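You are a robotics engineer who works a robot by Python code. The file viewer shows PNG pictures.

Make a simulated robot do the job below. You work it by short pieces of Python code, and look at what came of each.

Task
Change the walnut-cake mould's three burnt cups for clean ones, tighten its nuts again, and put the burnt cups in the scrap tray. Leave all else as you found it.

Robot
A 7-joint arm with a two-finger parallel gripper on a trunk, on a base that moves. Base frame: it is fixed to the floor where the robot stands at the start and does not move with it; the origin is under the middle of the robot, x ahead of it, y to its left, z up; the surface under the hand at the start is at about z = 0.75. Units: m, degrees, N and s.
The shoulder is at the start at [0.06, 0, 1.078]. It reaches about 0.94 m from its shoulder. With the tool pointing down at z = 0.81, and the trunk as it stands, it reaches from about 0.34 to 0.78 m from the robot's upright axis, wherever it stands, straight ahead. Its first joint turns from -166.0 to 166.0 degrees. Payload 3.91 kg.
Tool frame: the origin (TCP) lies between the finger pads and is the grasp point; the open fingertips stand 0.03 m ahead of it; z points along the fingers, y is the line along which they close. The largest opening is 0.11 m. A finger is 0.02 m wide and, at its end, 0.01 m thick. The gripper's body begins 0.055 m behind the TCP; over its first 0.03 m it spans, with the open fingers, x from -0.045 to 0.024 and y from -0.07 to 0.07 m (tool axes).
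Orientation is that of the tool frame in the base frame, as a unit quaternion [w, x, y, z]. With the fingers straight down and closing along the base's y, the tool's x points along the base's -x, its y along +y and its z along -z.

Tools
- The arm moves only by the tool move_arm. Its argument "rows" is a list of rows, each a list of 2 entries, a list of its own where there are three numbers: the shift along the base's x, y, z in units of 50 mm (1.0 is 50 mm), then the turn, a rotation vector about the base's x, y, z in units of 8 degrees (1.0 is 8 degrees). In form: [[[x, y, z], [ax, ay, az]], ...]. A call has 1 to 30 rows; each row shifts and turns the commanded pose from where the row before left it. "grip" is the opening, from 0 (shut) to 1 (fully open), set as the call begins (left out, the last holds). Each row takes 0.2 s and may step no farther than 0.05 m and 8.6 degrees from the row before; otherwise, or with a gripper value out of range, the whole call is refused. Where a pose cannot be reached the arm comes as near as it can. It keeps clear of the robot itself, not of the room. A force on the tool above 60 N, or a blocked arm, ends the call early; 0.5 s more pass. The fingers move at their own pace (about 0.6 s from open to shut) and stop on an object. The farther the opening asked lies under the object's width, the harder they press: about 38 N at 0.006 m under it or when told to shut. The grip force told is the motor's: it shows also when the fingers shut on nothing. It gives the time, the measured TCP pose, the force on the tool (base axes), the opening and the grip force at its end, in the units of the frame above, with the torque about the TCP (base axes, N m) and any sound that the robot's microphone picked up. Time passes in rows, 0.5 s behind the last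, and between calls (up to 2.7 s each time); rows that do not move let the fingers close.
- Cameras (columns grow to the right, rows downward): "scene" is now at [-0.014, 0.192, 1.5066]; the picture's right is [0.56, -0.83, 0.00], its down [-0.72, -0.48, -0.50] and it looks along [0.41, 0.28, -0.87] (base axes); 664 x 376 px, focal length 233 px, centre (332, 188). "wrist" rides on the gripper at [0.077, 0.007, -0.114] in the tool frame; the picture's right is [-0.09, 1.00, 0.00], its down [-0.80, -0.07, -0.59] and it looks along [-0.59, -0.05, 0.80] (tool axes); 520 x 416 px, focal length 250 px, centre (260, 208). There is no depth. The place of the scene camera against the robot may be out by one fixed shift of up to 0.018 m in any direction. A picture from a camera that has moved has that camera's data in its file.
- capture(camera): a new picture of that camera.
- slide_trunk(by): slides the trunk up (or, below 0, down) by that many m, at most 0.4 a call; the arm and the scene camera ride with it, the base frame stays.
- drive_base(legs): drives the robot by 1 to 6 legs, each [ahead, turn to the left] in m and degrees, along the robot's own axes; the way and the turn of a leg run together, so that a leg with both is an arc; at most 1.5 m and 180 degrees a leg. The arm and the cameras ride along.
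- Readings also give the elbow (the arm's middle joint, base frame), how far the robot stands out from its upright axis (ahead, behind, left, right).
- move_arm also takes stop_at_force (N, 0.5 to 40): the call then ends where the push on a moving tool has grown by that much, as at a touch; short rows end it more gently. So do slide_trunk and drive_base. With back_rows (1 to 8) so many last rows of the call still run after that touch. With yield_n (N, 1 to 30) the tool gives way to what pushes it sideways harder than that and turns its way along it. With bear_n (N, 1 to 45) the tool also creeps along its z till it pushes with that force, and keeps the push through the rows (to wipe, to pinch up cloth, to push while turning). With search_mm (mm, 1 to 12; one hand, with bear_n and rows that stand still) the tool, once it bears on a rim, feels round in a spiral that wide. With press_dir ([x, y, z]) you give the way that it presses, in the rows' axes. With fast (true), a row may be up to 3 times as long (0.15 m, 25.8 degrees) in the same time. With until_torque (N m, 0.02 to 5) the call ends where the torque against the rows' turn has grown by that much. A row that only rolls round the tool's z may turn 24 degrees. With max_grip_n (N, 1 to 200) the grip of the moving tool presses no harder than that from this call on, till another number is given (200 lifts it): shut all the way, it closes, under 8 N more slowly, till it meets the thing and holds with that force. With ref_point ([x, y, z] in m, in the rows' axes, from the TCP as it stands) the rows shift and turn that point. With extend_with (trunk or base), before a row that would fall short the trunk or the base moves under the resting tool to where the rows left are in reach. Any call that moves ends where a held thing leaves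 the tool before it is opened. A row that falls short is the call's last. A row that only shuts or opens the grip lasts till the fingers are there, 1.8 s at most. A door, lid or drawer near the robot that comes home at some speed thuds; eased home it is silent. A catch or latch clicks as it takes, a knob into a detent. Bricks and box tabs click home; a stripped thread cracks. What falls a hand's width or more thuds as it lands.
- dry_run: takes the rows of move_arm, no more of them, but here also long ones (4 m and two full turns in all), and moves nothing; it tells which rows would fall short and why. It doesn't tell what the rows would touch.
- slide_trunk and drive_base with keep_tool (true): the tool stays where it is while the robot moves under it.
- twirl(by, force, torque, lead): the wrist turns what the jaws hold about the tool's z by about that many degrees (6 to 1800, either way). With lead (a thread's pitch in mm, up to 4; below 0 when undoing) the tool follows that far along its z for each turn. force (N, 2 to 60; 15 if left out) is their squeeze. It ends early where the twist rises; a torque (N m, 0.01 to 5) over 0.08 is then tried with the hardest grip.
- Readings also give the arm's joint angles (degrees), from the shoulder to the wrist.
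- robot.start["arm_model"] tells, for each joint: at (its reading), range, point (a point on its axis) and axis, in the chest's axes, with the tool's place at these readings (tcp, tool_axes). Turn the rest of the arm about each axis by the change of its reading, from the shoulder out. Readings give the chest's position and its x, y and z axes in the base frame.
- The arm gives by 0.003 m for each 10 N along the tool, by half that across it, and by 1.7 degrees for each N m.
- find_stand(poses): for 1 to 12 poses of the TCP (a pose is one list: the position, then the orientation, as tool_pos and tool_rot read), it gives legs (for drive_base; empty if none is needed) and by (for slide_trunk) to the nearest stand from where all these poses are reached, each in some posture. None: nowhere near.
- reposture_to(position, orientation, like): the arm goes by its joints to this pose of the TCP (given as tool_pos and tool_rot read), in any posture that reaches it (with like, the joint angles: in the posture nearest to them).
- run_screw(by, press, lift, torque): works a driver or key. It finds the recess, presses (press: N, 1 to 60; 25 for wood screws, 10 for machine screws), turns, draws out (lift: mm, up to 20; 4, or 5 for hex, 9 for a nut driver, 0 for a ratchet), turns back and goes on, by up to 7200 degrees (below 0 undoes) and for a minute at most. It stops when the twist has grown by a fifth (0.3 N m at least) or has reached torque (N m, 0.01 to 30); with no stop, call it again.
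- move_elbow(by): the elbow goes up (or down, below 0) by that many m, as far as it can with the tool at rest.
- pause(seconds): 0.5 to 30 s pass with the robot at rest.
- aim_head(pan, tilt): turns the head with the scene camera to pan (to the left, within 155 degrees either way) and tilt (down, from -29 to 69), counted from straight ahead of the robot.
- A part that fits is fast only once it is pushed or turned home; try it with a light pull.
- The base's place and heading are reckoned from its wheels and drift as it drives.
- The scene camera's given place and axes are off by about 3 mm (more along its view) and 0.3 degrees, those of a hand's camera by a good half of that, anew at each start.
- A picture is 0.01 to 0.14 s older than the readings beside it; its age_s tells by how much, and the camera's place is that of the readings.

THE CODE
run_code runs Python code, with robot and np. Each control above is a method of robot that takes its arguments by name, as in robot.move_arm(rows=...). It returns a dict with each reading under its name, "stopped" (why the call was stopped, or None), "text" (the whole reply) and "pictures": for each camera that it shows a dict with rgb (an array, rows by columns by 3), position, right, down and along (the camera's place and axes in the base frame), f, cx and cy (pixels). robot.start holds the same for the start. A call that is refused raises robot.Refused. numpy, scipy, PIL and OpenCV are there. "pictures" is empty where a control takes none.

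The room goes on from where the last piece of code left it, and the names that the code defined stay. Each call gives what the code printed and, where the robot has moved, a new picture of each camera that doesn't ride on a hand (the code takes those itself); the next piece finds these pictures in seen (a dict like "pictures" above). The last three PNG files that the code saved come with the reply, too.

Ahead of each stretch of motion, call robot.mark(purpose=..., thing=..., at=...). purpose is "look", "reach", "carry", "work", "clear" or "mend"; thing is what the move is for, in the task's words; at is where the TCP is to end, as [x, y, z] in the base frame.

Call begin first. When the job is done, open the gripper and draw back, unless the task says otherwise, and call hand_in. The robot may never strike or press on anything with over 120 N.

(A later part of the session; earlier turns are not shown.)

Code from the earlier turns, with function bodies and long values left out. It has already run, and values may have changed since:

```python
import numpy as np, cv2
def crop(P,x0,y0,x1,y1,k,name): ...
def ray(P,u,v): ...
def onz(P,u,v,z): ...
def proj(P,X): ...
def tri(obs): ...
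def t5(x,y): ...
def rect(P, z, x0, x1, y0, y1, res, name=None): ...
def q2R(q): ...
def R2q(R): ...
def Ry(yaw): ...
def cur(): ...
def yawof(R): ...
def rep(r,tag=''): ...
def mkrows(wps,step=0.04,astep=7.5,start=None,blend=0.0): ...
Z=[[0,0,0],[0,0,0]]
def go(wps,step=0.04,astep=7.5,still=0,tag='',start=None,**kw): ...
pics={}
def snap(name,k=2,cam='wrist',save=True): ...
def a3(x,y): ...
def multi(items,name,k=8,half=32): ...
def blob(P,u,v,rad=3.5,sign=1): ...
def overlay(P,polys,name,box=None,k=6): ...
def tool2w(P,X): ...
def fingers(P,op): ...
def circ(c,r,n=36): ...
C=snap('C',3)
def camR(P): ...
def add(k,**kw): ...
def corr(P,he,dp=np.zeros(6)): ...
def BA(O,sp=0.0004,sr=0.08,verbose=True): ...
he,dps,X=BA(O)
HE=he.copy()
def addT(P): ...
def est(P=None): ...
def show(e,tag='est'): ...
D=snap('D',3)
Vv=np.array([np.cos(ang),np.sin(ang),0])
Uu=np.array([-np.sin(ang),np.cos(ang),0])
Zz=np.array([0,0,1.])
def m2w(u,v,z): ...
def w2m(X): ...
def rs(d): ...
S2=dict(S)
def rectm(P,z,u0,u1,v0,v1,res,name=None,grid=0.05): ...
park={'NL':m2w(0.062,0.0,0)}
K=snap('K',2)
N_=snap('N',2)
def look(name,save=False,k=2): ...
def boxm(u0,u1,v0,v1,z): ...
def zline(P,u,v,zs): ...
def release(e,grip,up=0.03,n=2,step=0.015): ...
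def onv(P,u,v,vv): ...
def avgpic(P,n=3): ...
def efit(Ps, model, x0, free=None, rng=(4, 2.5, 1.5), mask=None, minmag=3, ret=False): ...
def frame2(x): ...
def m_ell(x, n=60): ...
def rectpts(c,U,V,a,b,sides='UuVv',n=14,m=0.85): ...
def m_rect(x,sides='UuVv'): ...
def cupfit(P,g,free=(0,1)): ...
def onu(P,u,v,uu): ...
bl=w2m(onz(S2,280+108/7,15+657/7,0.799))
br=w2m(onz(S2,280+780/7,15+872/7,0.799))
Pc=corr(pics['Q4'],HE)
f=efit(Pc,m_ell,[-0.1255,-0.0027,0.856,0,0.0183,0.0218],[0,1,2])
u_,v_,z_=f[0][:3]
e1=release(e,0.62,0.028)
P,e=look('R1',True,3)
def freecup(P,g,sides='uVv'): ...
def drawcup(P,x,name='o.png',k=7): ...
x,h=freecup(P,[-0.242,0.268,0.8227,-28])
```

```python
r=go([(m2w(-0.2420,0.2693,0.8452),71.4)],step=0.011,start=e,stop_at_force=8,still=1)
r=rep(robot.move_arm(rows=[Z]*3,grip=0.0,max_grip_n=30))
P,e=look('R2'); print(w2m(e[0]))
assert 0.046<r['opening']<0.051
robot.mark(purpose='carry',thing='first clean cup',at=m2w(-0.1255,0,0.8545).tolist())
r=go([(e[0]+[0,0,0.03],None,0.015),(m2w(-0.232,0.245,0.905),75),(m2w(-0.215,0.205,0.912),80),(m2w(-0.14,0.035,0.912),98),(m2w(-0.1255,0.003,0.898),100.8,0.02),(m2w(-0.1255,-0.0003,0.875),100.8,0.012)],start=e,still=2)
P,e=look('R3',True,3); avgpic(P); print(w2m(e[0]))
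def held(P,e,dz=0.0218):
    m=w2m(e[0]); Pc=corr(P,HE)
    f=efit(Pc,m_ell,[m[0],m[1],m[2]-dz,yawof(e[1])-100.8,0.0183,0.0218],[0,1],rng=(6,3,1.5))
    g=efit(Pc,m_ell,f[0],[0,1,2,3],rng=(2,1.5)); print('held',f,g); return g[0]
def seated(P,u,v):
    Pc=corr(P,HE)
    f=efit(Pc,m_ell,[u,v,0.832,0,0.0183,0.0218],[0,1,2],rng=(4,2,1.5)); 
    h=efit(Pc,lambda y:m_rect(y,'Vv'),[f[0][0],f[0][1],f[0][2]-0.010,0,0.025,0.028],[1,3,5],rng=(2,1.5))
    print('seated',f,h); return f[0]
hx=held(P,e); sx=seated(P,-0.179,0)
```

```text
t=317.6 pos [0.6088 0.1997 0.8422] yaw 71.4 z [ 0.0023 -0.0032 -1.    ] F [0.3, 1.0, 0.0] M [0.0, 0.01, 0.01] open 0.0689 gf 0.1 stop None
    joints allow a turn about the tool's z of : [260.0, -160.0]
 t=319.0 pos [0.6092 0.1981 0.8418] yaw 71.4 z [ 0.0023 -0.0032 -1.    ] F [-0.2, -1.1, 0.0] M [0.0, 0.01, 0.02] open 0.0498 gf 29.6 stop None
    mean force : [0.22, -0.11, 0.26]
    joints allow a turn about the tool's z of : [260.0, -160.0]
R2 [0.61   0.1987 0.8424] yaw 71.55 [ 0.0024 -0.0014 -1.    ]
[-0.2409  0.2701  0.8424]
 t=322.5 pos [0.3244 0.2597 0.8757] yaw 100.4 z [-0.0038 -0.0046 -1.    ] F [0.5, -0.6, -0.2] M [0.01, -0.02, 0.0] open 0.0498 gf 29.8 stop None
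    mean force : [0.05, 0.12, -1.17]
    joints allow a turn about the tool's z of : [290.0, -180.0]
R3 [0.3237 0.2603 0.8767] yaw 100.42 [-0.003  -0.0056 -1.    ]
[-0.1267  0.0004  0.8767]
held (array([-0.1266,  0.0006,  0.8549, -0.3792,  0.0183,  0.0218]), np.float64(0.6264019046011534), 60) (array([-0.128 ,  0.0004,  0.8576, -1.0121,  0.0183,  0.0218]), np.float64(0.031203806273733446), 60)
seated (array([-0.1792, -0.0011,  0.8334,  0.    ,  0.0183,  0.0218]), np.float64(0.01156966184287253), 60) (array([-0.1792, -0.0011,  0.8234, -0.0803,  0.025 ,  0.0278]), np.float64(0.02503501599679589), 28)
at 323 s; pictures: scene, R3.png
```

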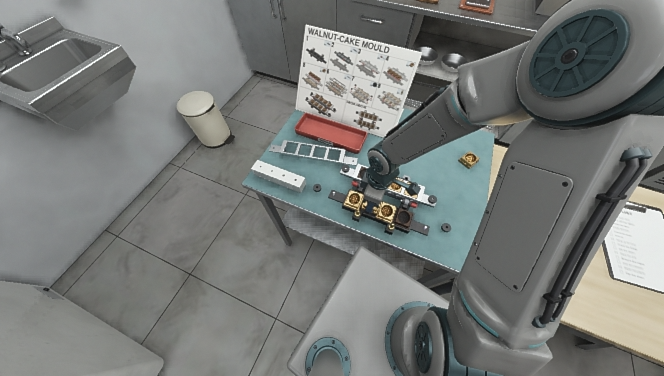

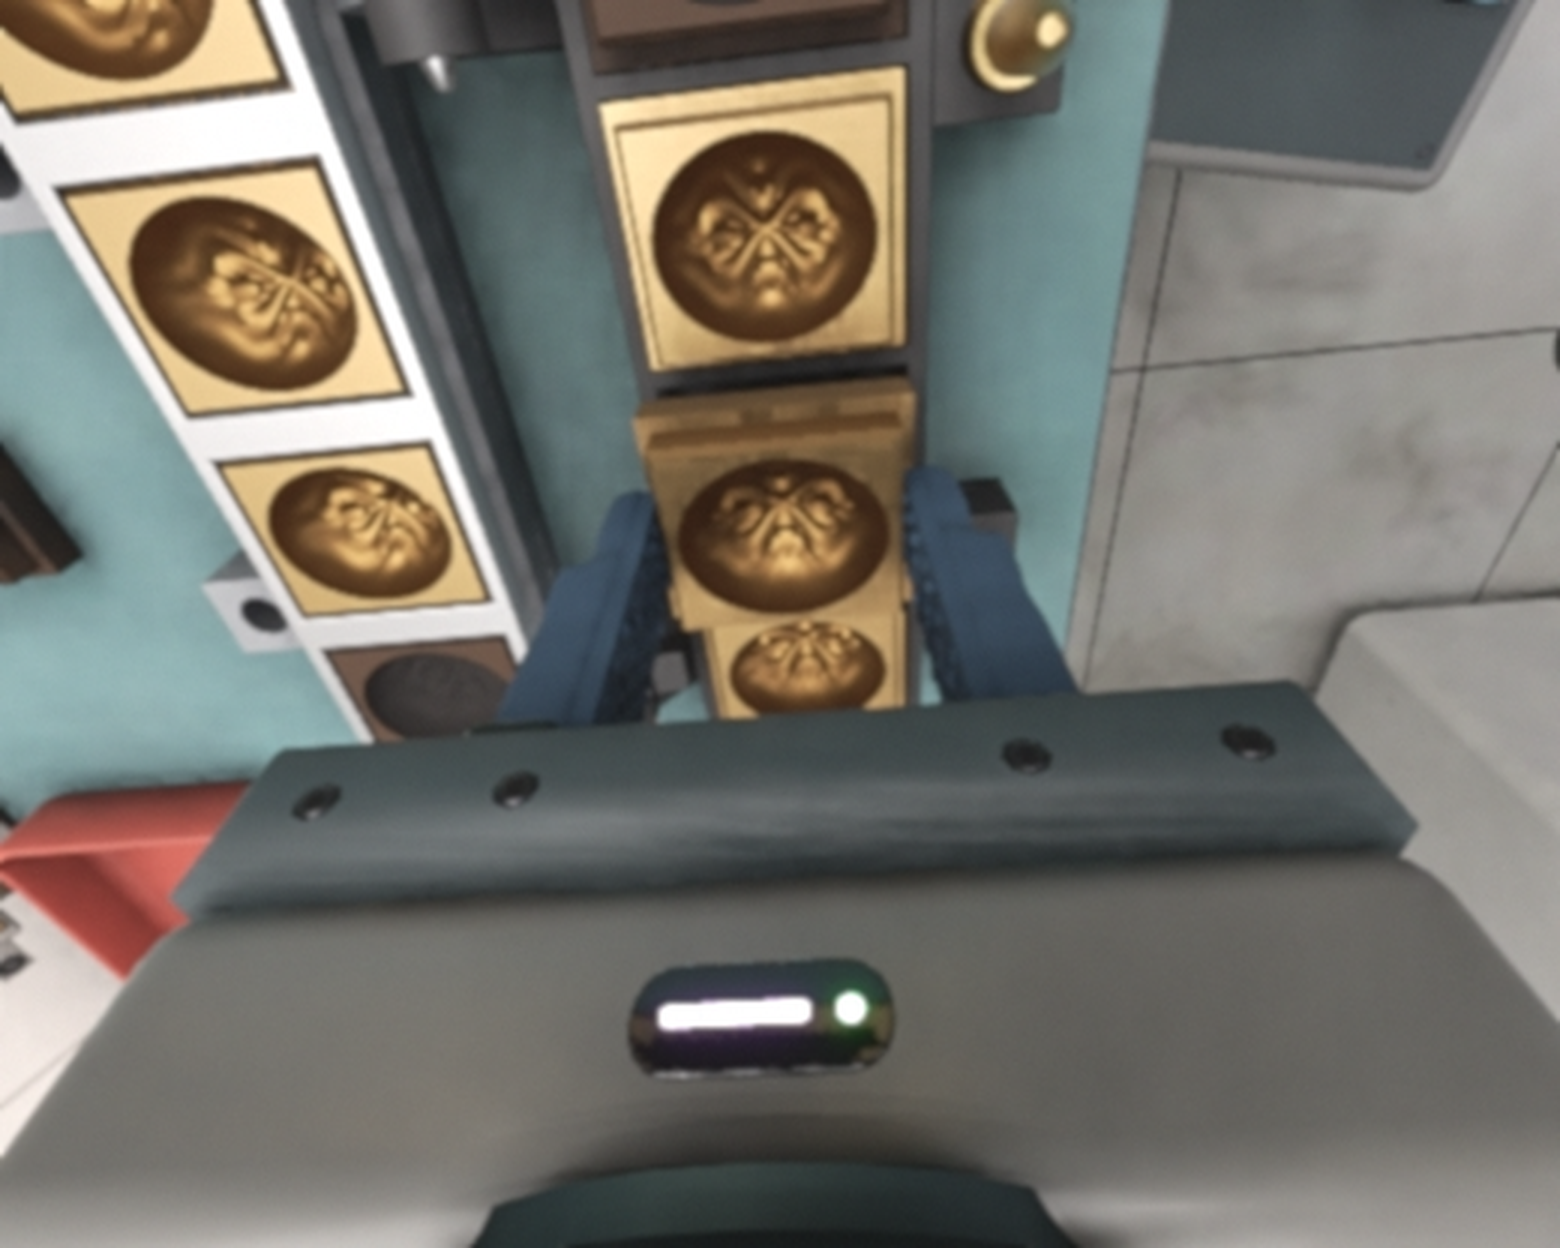

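```python
def dm(du,dv,dz): return du*Uu+dv*Vv+dz*Zz
r=go([(e[0]+dm(sx[0]+0.054-hx[0],sx[1]-hx[1],-0.0065),100.8,0.004)],start=e,still=2)
P,e=look('R4'); avgpic(P); print(w2m(e[0]))
hx=held(P,e,0.019); sx=seated(P,-0.179,0)
d=np.array([sx[0]+0.054-hx[0],sx[1]-hx[1]]); print('off',d)
```

```text
t=323.4 pos [0.3227 0.2633 0.8695] yaw 100.9 z [-0.0005  0.0056 -1.    ] F [-0.4, 0.1, -1.0] M [0.0, 0.01, 0.0] open 0.0498 gf 29.8 stop None
    mean force : [0.49, -0.34, -1.27]
    joints allow a turn about the tool's z of : [290.0, -180.0]
R4 [0.3234 0.2624 0.8697] yaw 100.83 [ 0.0005  0.008  -1.    ]
[-0.1246  0.0005  0.8697]
held (array([-0.1258,  0.0007,  0.8507,  0.0325,  0.0183,  0.0218]), np.float64(0.11387430649830374), 59) (array([-0.126 ,  0.0007,  0.851 , -0.1783,  0.0183,  0.0218]), np.float64(0.10895787023933165), 59)
seated (array([-0.1803,  0.0004,  0.833 ,  0.    ,  0.0183,  0.0218]), np.float64(0.02825707856293401), 60) (array([-0.1803,  0.0004,  0.823 , -0.1395,  0.025 ,  0.0278]), np.float64(0.03232948841967116), 28)
off [-0.0004 -0.0003]
at 323 s; pictures: scene
```

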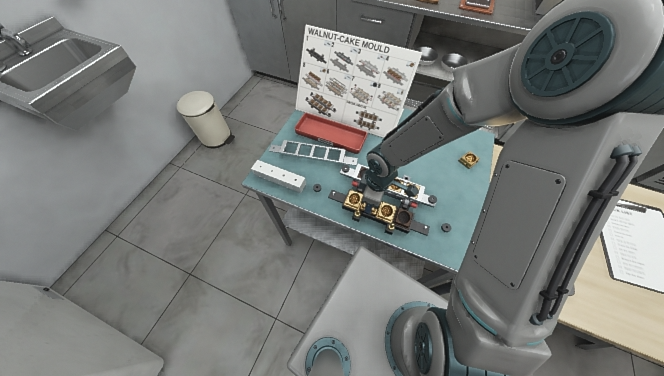

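```python
r=go([(e[0]+dm(d[0],d[1],-0.003),None,0.003),(e[0]+dm(d[0],d[1],-0.023),None,0.003)],start=e,stop_at_force=6)
P,e=look('R5',True,3); avgpic(P); print(w2m(e[0]))
hx=held(P,e,0.019); sx=seated(P,-0.179,0); print('off',sx[:3]+[0.054,0,0]-hx[:3])
```

```text
t=325.7 pos [0.3215 0.263  0.8525] yaw 100.9 z [-0.0018  0.0041 -1.    ] F [-0.3, -0.8, 1.4] M [-0.05, 0.02, -0.04] open 0.0498 gf 30.1 stop stopped in row 9: the force on the tool changed by as much as was asked; the commanded pose now lies on the row's line, as far along as the tool got
    joints allow a turn about the tool's z of : [290.0, -180.0]
    stopped in row 9 : the force on the tool changed by as much as was asked; the commanded pose now lies on the row's line, as far along as the tool got
R5 [0.3219 0.2627 0.852 ] yaw 100.85 [-0.0004  0.0055 -1.    ]
[-0.124  -0.0009  0.852 ]
held (array([-0.1252, -0.0007,  0.833 ,  0.0483,  0.0183,  0.0218]), np.float64(0.10458661038380641), 60) (array([-0.1253, -0.0007,  0.8332, -0.3779,  0.0183,  0.0218]), np.float64(0.11870640512368127), 60)
seated (array([-0.1792,  0.    ,  0.8328,  0.    ,  0.0183,  0.0218]), np.float64(0.027357491358735102), 60) (array([-0.1792,  0.    ,  0.8228, -0.0286,  0.025 ,  0.0278]), np.float64(0.11759435595372361), 28)
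off [ 0.0001  0.0008 -0.0004]
at 326 s; pictures: scene, R5.png
```

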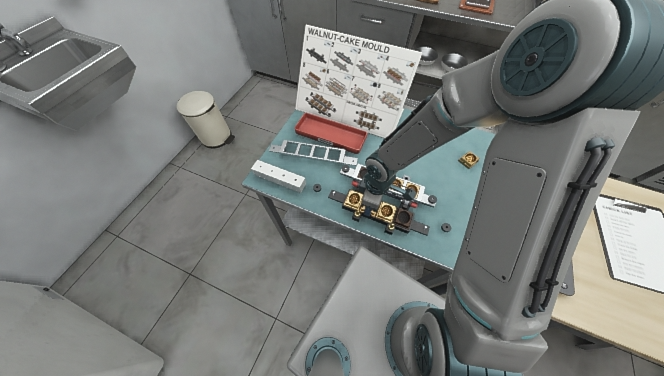

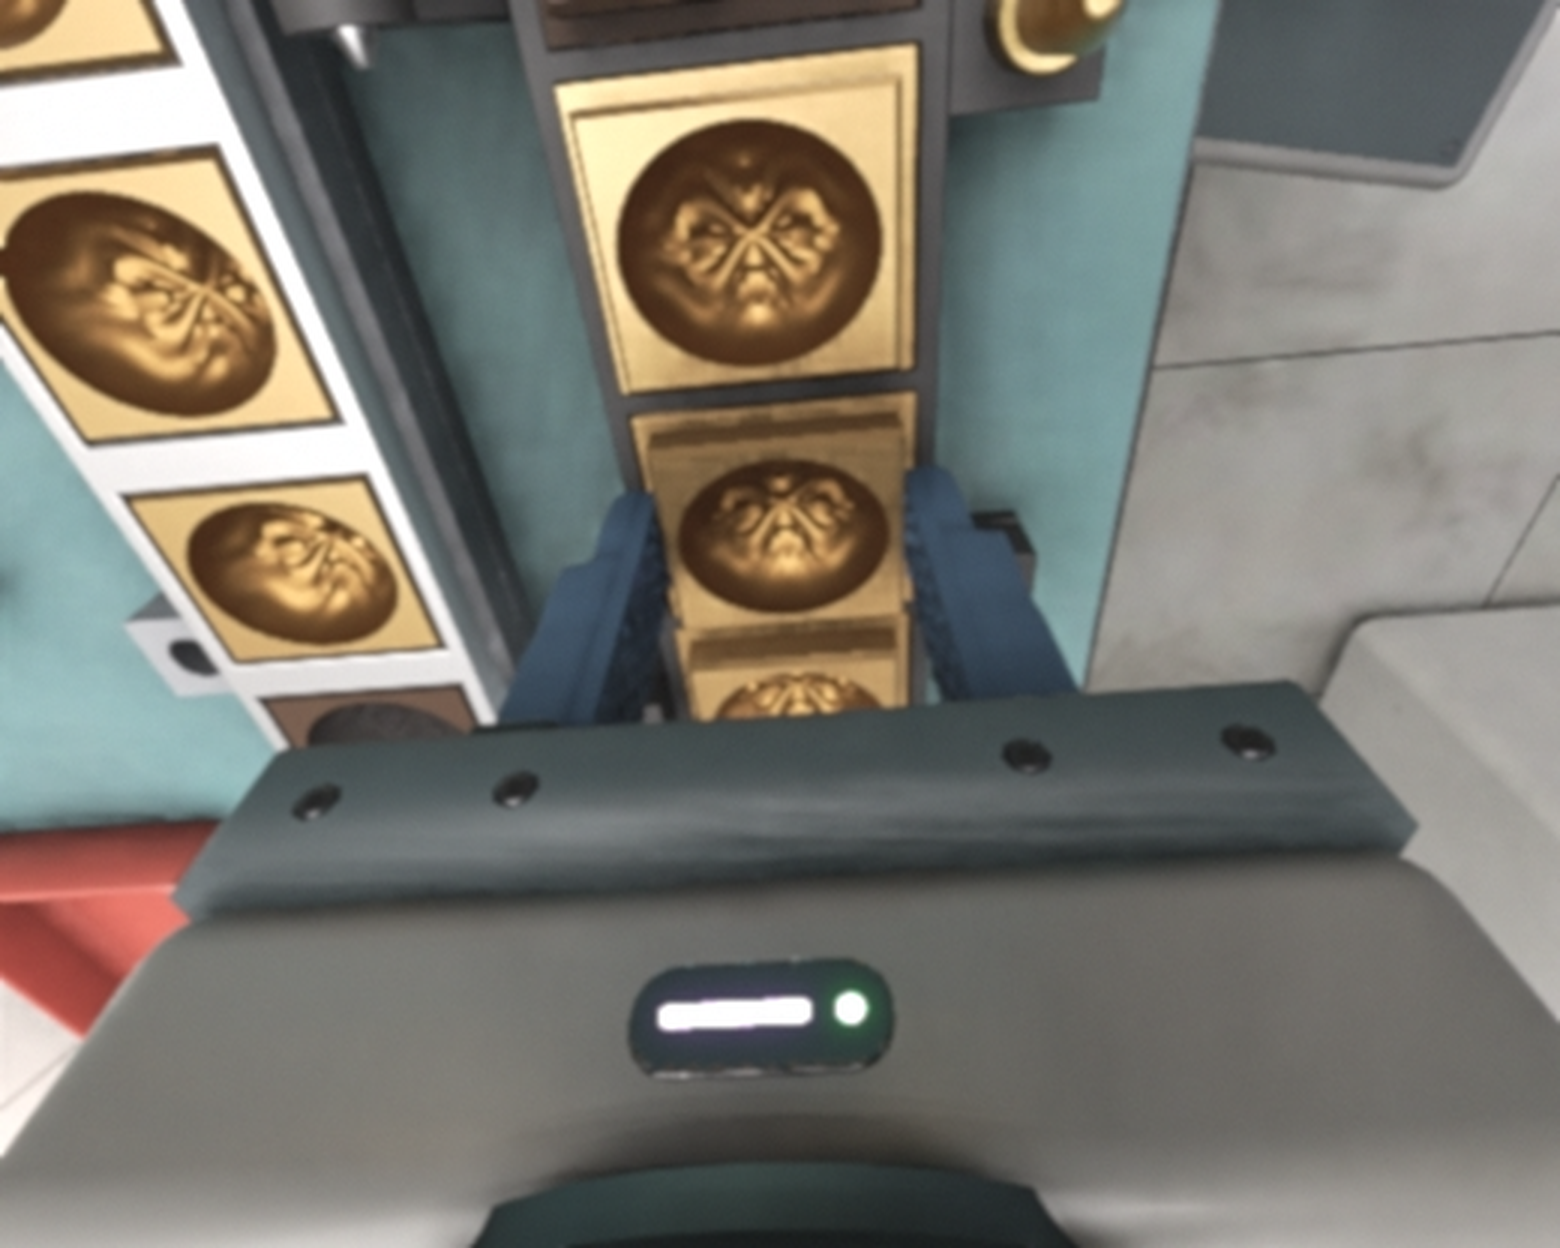

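```python
Cc=corr(C,HE,dps['C']); Dc=corr(D,HE); P1c=corr(pics['P1'],HE); P3c=corr(pics['P3'],HE); Kc=corr(K,HE)
for n,ob in dict(sq1=[(Cc,*a3(531,50)),(Dc,*a3(487,61))],sq2=[(Cc,*a3(549,142)),(Dc,*a3(513,170))],sq3=[(Cc,*a3(474,57)),(Dc,*a3(419,68))],
   r1=[(P1c,*a3(541,55)),(P3c,*a3(502,92))],r2=[(P1c,*a3(558,142)),(P3c,*a3(526,194))],r3=[(P1c,*a3(487,60)),(P3c,*a3(441,97))]).items():
    x_,rs_=tri(ob); print(n,w2m(x_),rs_)
crop(K,150,0,310,110,8,'k.png'); crop(N_,100,170,230,260,9,'n.png')
overlay(P3c,[boxm(-.243,-.223,.028,.038,.8235),boxm(-.243,-.223,.028,.038,.8335)],'o.png',(80,0,230,110),8)
```

```text
sq1 [-0.0838  0.0362  0.8205] [array([-0.2, -0.5]), array([0.2, 0.6])]
sq2 [-0.0698  0.0385  0.8139] [array([-0.2, -0.3]), array([0.2, 0.3])]
sq3 [-0.0839  0.0473  0.8181] [array([-0.2, -0.7]), array([0.3, 0.8])]
r1 [-0.2326  0.0291  0.843 ] [array([-0.2, -0.2]), array([0.2, 0.3])]
r2 [-0.2209  0.0299  0.8413] [array([-0.1, -0.1]), array([0.1, 0.1])]
r3 [-0.233   0.0408  0.8332] [array([0., 0.]), array([-0., -0.])]
at 326 s; pictures: k.png, n.png, o.png
```

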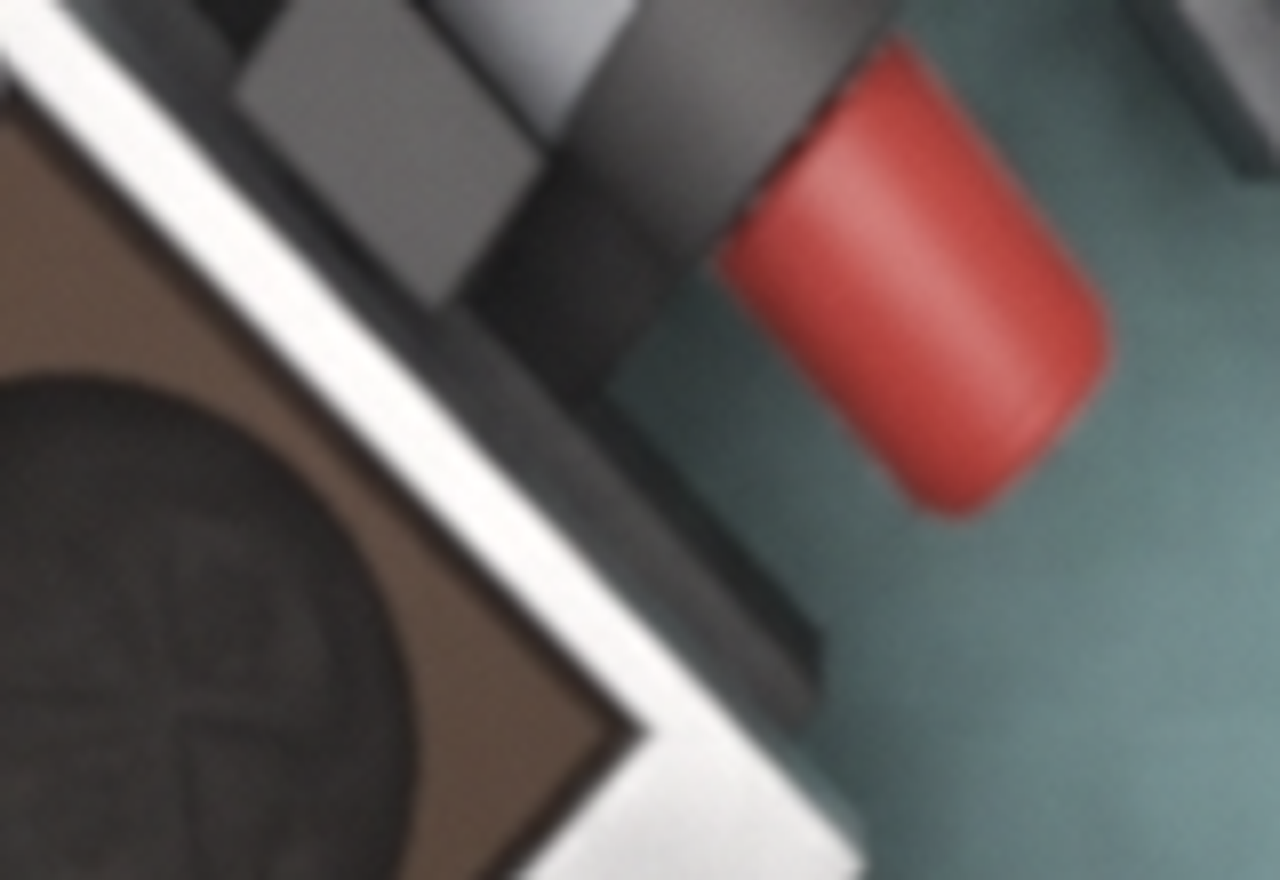

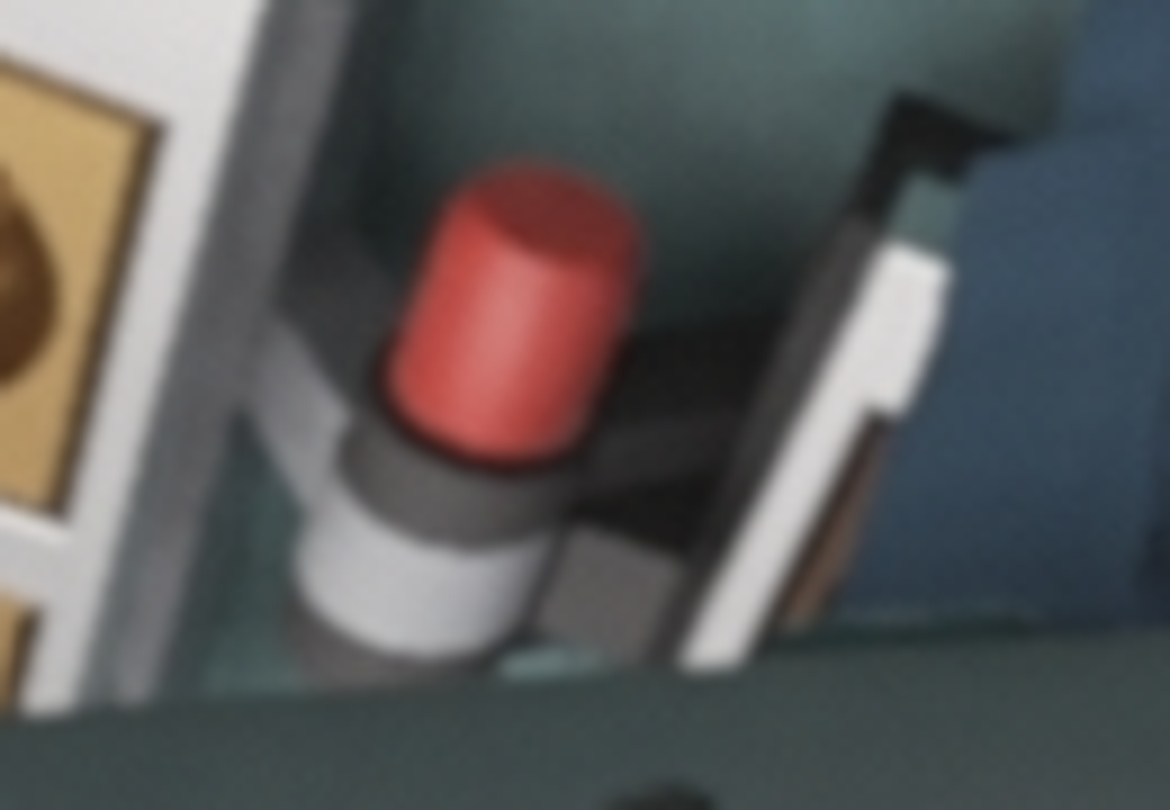

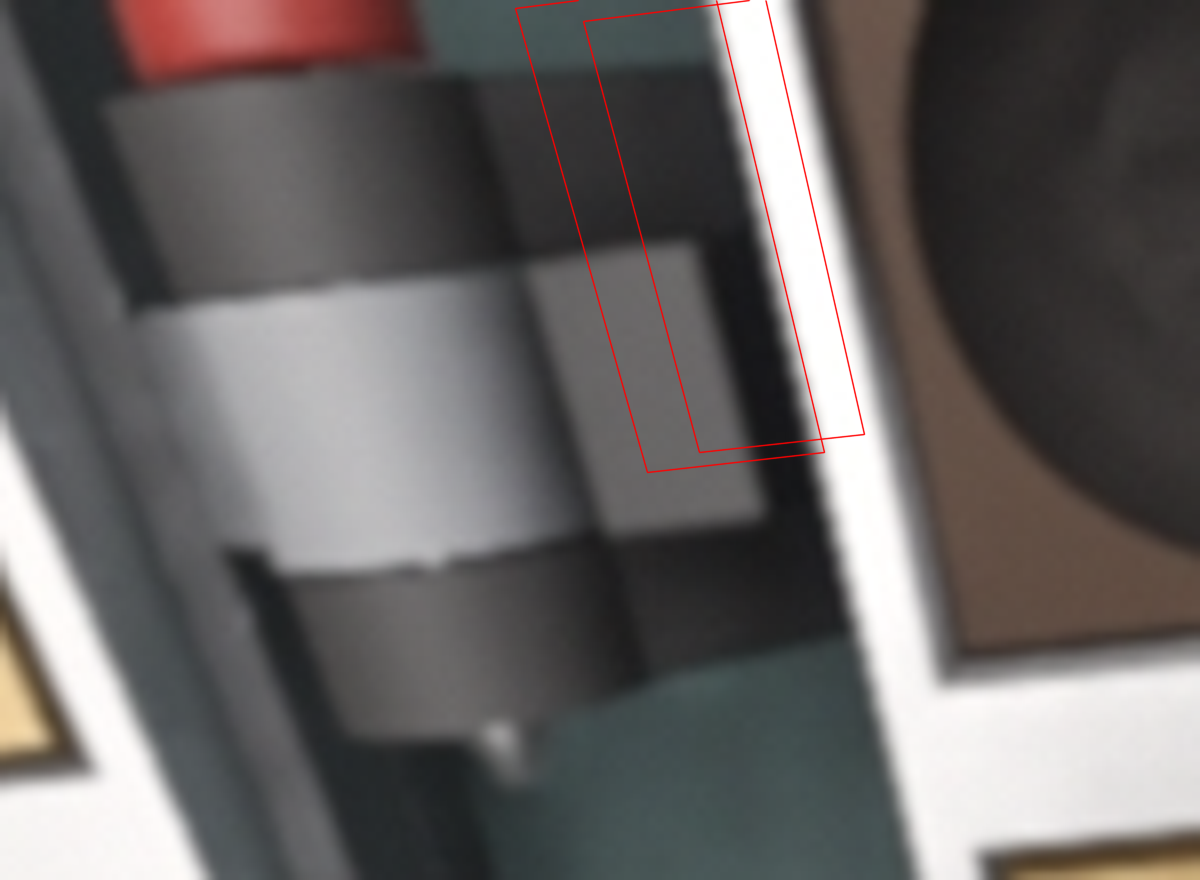

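```python
for n,ob in dict(r1=[(Kc,150+437/8,305/8),(P3c,80+697/8,241/8)],r2=[(Kc,150+233/8,98/8),(P3c,80+767/8,518/8)],r3=[(Kc,150+545/8,158/8),(P3c,80+527/8,262/8)],
   arm=[(Kc,150+683/8,265/8),(P3c,80+470/8,77/8)]).items():
    x_,rs_=tri(ob); print(n,w2m(x_),rs_)
print(w2m(X['hinge tip']))
for z in (0.832,): print(w2m(onz(P3c,80+105/8,105/8,z)),w2m(onz(P3c,80+470/8,77/8,z)))
```

```text
r1 [-0.2328  0.0328  0.8309] [array([0.3, 0.4]), array([0. , 0.5])]
r2 [-0.2201  0.0325  0.832 ] [array([-0. , -0.1]), array([-0., -0.])]
r3 [-0.2328  0.0419  0.8316] [array([0.2, 0.4]), array([0. , 0.4])]
arm [-0.2408  0.0434  0.8278] [array([0.3, 0.5]), array([0.1, 0.6])]
[-0.2102  0.0516  0.8333]
[-0.2413  0.0608  0.832 ] [-0.2407  0.0418  0.832 ]
at 326 s; pictures: none, as the robot has not moved
```

```python
for uv in ((683,265),(640,330),(592,398)): print('K',onu(Kc,150+uv[0]/8,uv[1]/8,-0.2408))
Nc=corr(N_,HE)
for uv in ((590,440),(745,405),(585,490),(730,470),(630,340),(780,315)): print('N',uv,onu(Nc,100+uv[0]/9,170+uv[1]/9,-0.2408))
def boxv(u0,u1,v0,v1,z0,z1): 
    a=boxm(u0,u1,v0,v1,z0); b=boxm(u0,u1,v0,v1,z1); return [a,b]+[[a[i],b[i]] for i in range(4)]
kn=[m2w(-0.2408,0.052+0.010*np.cos(t),0.832+0.010*np.sin(t)) for t in np.linspace(0,6.28,30)]
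overlay(Nc,boxv(-.233,-.220,.0325,.042,.81,.8315)+[kn]+[[m2w(-0.2408,v,z)] for v in (0.033,0.038) for z in (0.80,0.81,0.82)],'n.png',(100,170,230,260),9)
overlay(Kc,boxv(-.233,-.220,.0325,.042,.81,.8315)+[kn]+[[m2w(-0.2408,v,z)] for v in (0.033,0.038) for z in (0.80,0.81,0.82)],'k.png',(150,0,310,110),8)
```

```text
K [-0.2408  0.044   0.8368]
K [-0.2408  0.039   0.8224]
K [-0.2408  0.0329  0.8096]
N (590, 440) [-0.2408  0.043   0.8308]
N (745, 405) [-0.2408  0.033   0.8202]
N (585, 490) [-0.2408  0.0418  0.8363]
N (730, 470) [-0.2408  0.0322  0.8283]
N (630, 340) [-0.2408  0.0436  0.8178]
N (780, 315) [-0.2408  0.033   0.8071]
at 326 s; pictures: n.png, k.png
```

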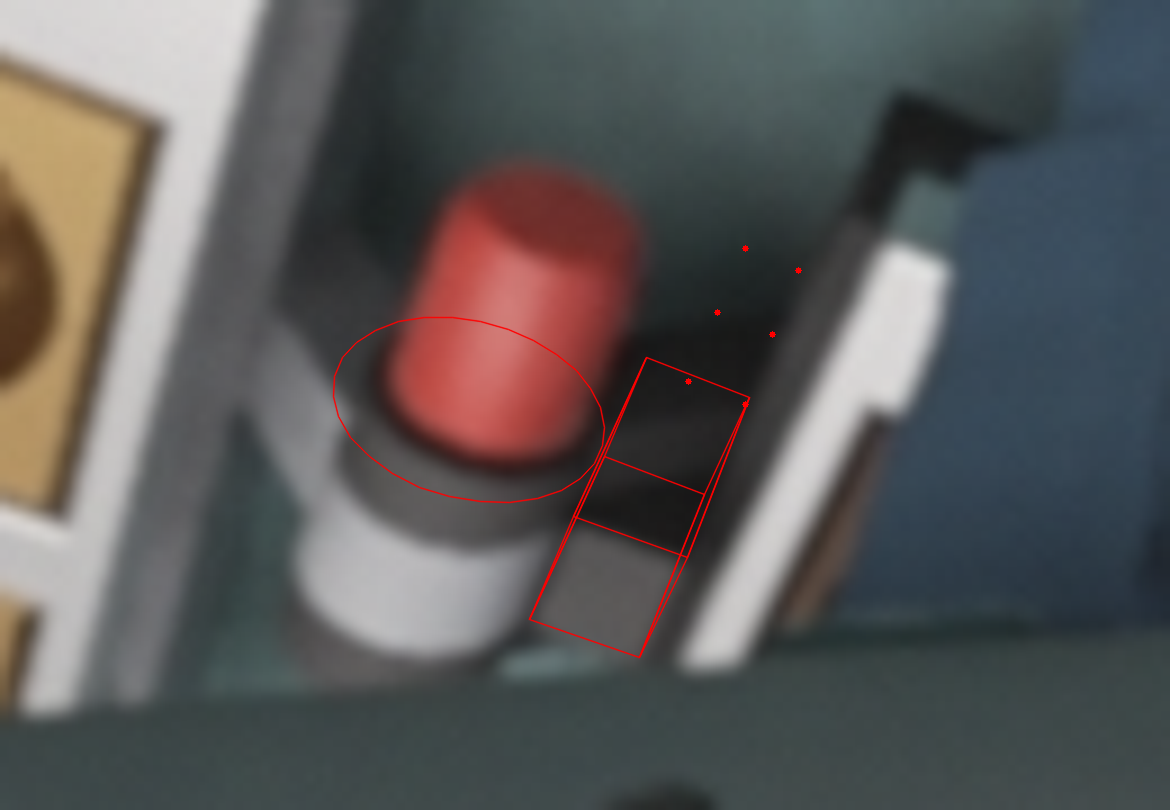

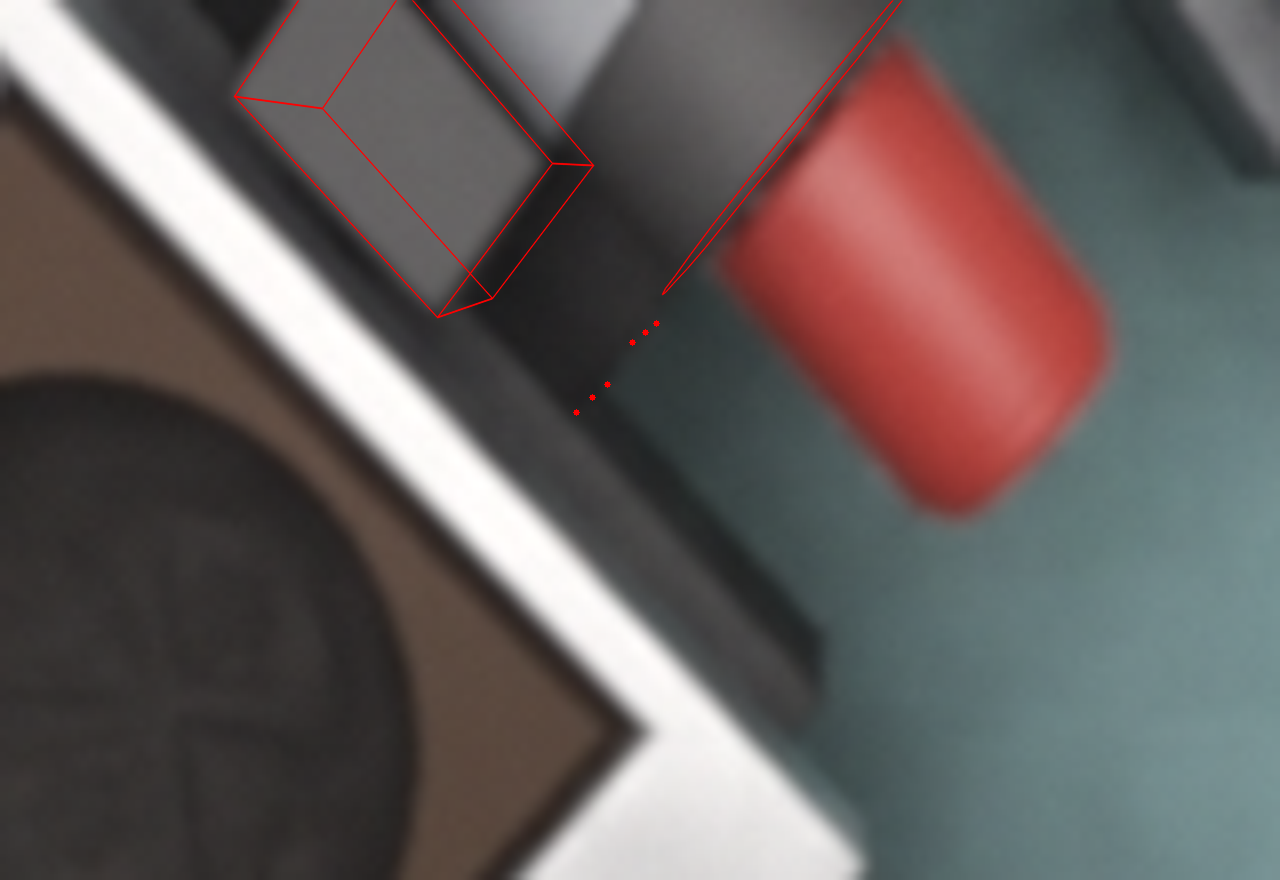

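```python
e=est(pics['R5'])
robot.mark(purpose='clear',thing='first clean cup',at=(e[0]+[0,0,0.03]).tolist())
e1=release(e,0.53,0.03)
robot.mark(purpose='reach',thing='second burnt cup',at=m2w(-0.2525,0,0.8535).tolist())
r=go([(m2w(-0.145,0,0.897),100.8,0.03),(m2w(-0.235,0,0.897),None),(m2w(-0.2525,0,0.876),None,0.015)],start=e1,still=2)
P,e=look('T1',True,3); avgpic(P); print(w2m(e[0]),r['joint angles'])
bx=seated(P,-0.233,0); sx=seated(P,-0.179,0)
```

```text
release t=327.3 pos [0.3227 0.2611 0.8838] yaw 100.9 z [-0.0005  0.0056 -1.    ] F [0.5, -0.9, -0.3] M [0.0, -0.02, -0.04] open 0.0586 gf 0.1 stop None
    joints allow a turn about the tool's z of : [290.0, -180.0]
 t=328.9 pos [0.3443 0.1361 0.8764] yaw 101.0 z [ 0.0015 -0.0013 -1.    ] F [0.3, 0.2, 0.1] M [-0.02, -0.02, 0.04] open 0.0586 gf 0.0 stop None
    mean force : [0.14, -0.62, -0.38]
    joints allow a turn about the tool's z of : [310.0, -170.0]
T1 [0.3433 0.1373 0.8753] yaw 100.93 [-0.0015 -0.0022 -1.    ]
[-0.2513 -0.0033  0.8753] [-4.2, 25.9, 23.8, 141.1, -34.9, 18.1, -41.5]
seated (array([-0.2329, -0.0011,  0.8326,  0.    ,  0.0183,  0.0218]), np.float64(0.06252989952004387), 60) (array([-0.2329, -0.0016,  0.8226, -0.2337,  0.025 ,  0.0287]), np.float64(0.10912952957644417), 18)
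seated (array([-0.1809, -0.0011,  0.835 ,  0.    ,  0.0183,  0.0218]), np.float64(0.13010221371407676), 22) (array([-0.1809, -0.0013,  0.825 ,  0.5844,  0.025 ,  0.0274]), np.float64(0.11513017066695728), 15)
at 329 s; pictures: scene, T1.png
```

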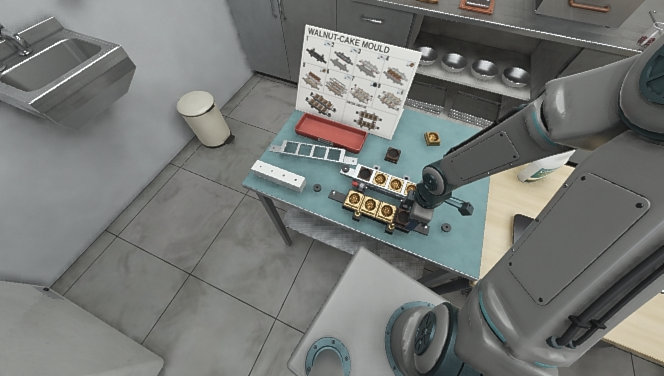

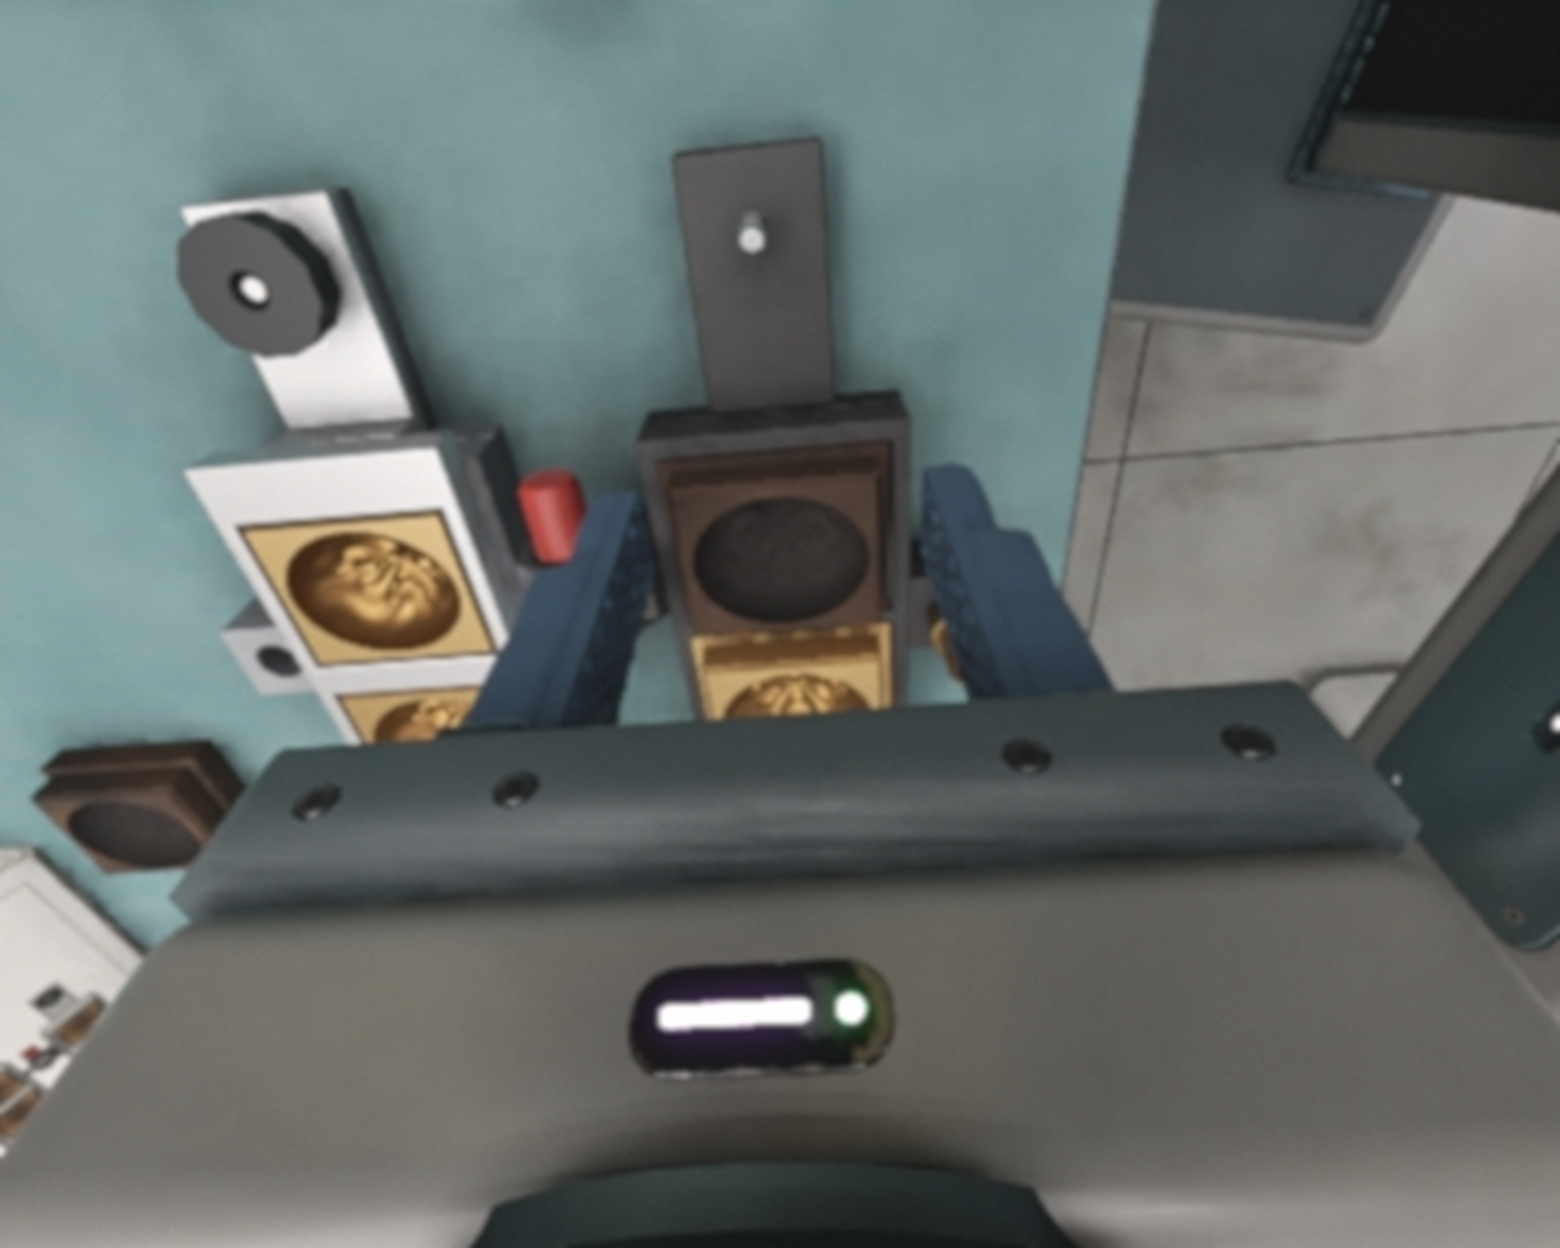

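```python
r=go([(m2w(-0.2515,-0.0011,0.8538),100.8)],step=0.008,start=e,stop_at_force=6,still=1)
P,e=look('T2'); print(w2m(e[0]))
if not r['stopped']:
    r=rep(robot.move_arm(rows=[Z]*3,grip=0.0,max_grip_n=40))
    P,e=look('T3'); avgpic(P); print(w2m(e[0])); seated(P,-0.233,0)
    if 0.046<r['opening']<0.051:
        robot.mark(purpose='carry',thing='second burnt cup',at=m2w(-0.235,0.235,0.845).tolist())
        r=go([(e[0]+[0,0,0.024],None,0.004)],start=e,stop_at_force=8,still=2)
P,e=look('T4',True,3); avgpic(P); print(w2m(e[0]))
```

```text
t=330.3 pos [0.3472 0.1377 0.8546] yaw 101.0 z [ 0.0031 -0.0025 -1.    ] F [0.0, 0.4, -0.4] M [0.04, 0.01, -0.01] open 0.0586 gf 0.1 stop None
    joints allow a turn about the tool's z of : [320.0, -170.0]
T2 [0.3474 0.1381 0.8537] yaw 100.80 [-0.0006 -0.0032 -1.    ]
[-0.2512  0.0008  0.8537]
 t=331.2 pos [0.3457 0.1389 0.8531] yaw 101.0 z [ 0.0013  0.0015 -1.    ] F [-3.3, -0.1, 0.8] M [-0.04, 0.14, 0.0] open 0.0494 gf 38.0 stop None
    mean force : [-2.43, 0.25, 0.89]
    joints allow a turn about the tool's z of : [320.0, -170.0]
T3 [0.3479 0.1368 0.8535] yaw 100.86 [ 0.0002 -0.0004 -1.    ]
[-0.2525  0.0011  0.8535]
seated (array([-0.2348,  0.0011,  0.8331,  0.    ,  0.0183,  0.0218]), np.float64(0.026134736416686427), 60) (array([-0.2348,  0.0012,  0.8231, -0.259 ,  0.025 ,  0.028 ]), np.float64(0.40618757885312906), 20)
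 t=333.0 pos [0.3484 0.1378 0.8783] yaw 101.0 z [ 0.0072 -0.0007 -1.    ] F [0.1, 0.5, -1.1] M [-0.04, -0.01, 0.01] open 0.0494 gf 38.2 stop None
    mean force : [0.02, 0.17, -0.81]
    joints allow a turn about the tool's z of : [310.0, -160.0]
T4 [0.3465 0.1376 0.8772] yaw 100.93 [ 0.0051 -0.0009 -1.    ]
[-0.2516 -0.0002  0.8772]
at 333 s; pictures: scene, T4.png
```

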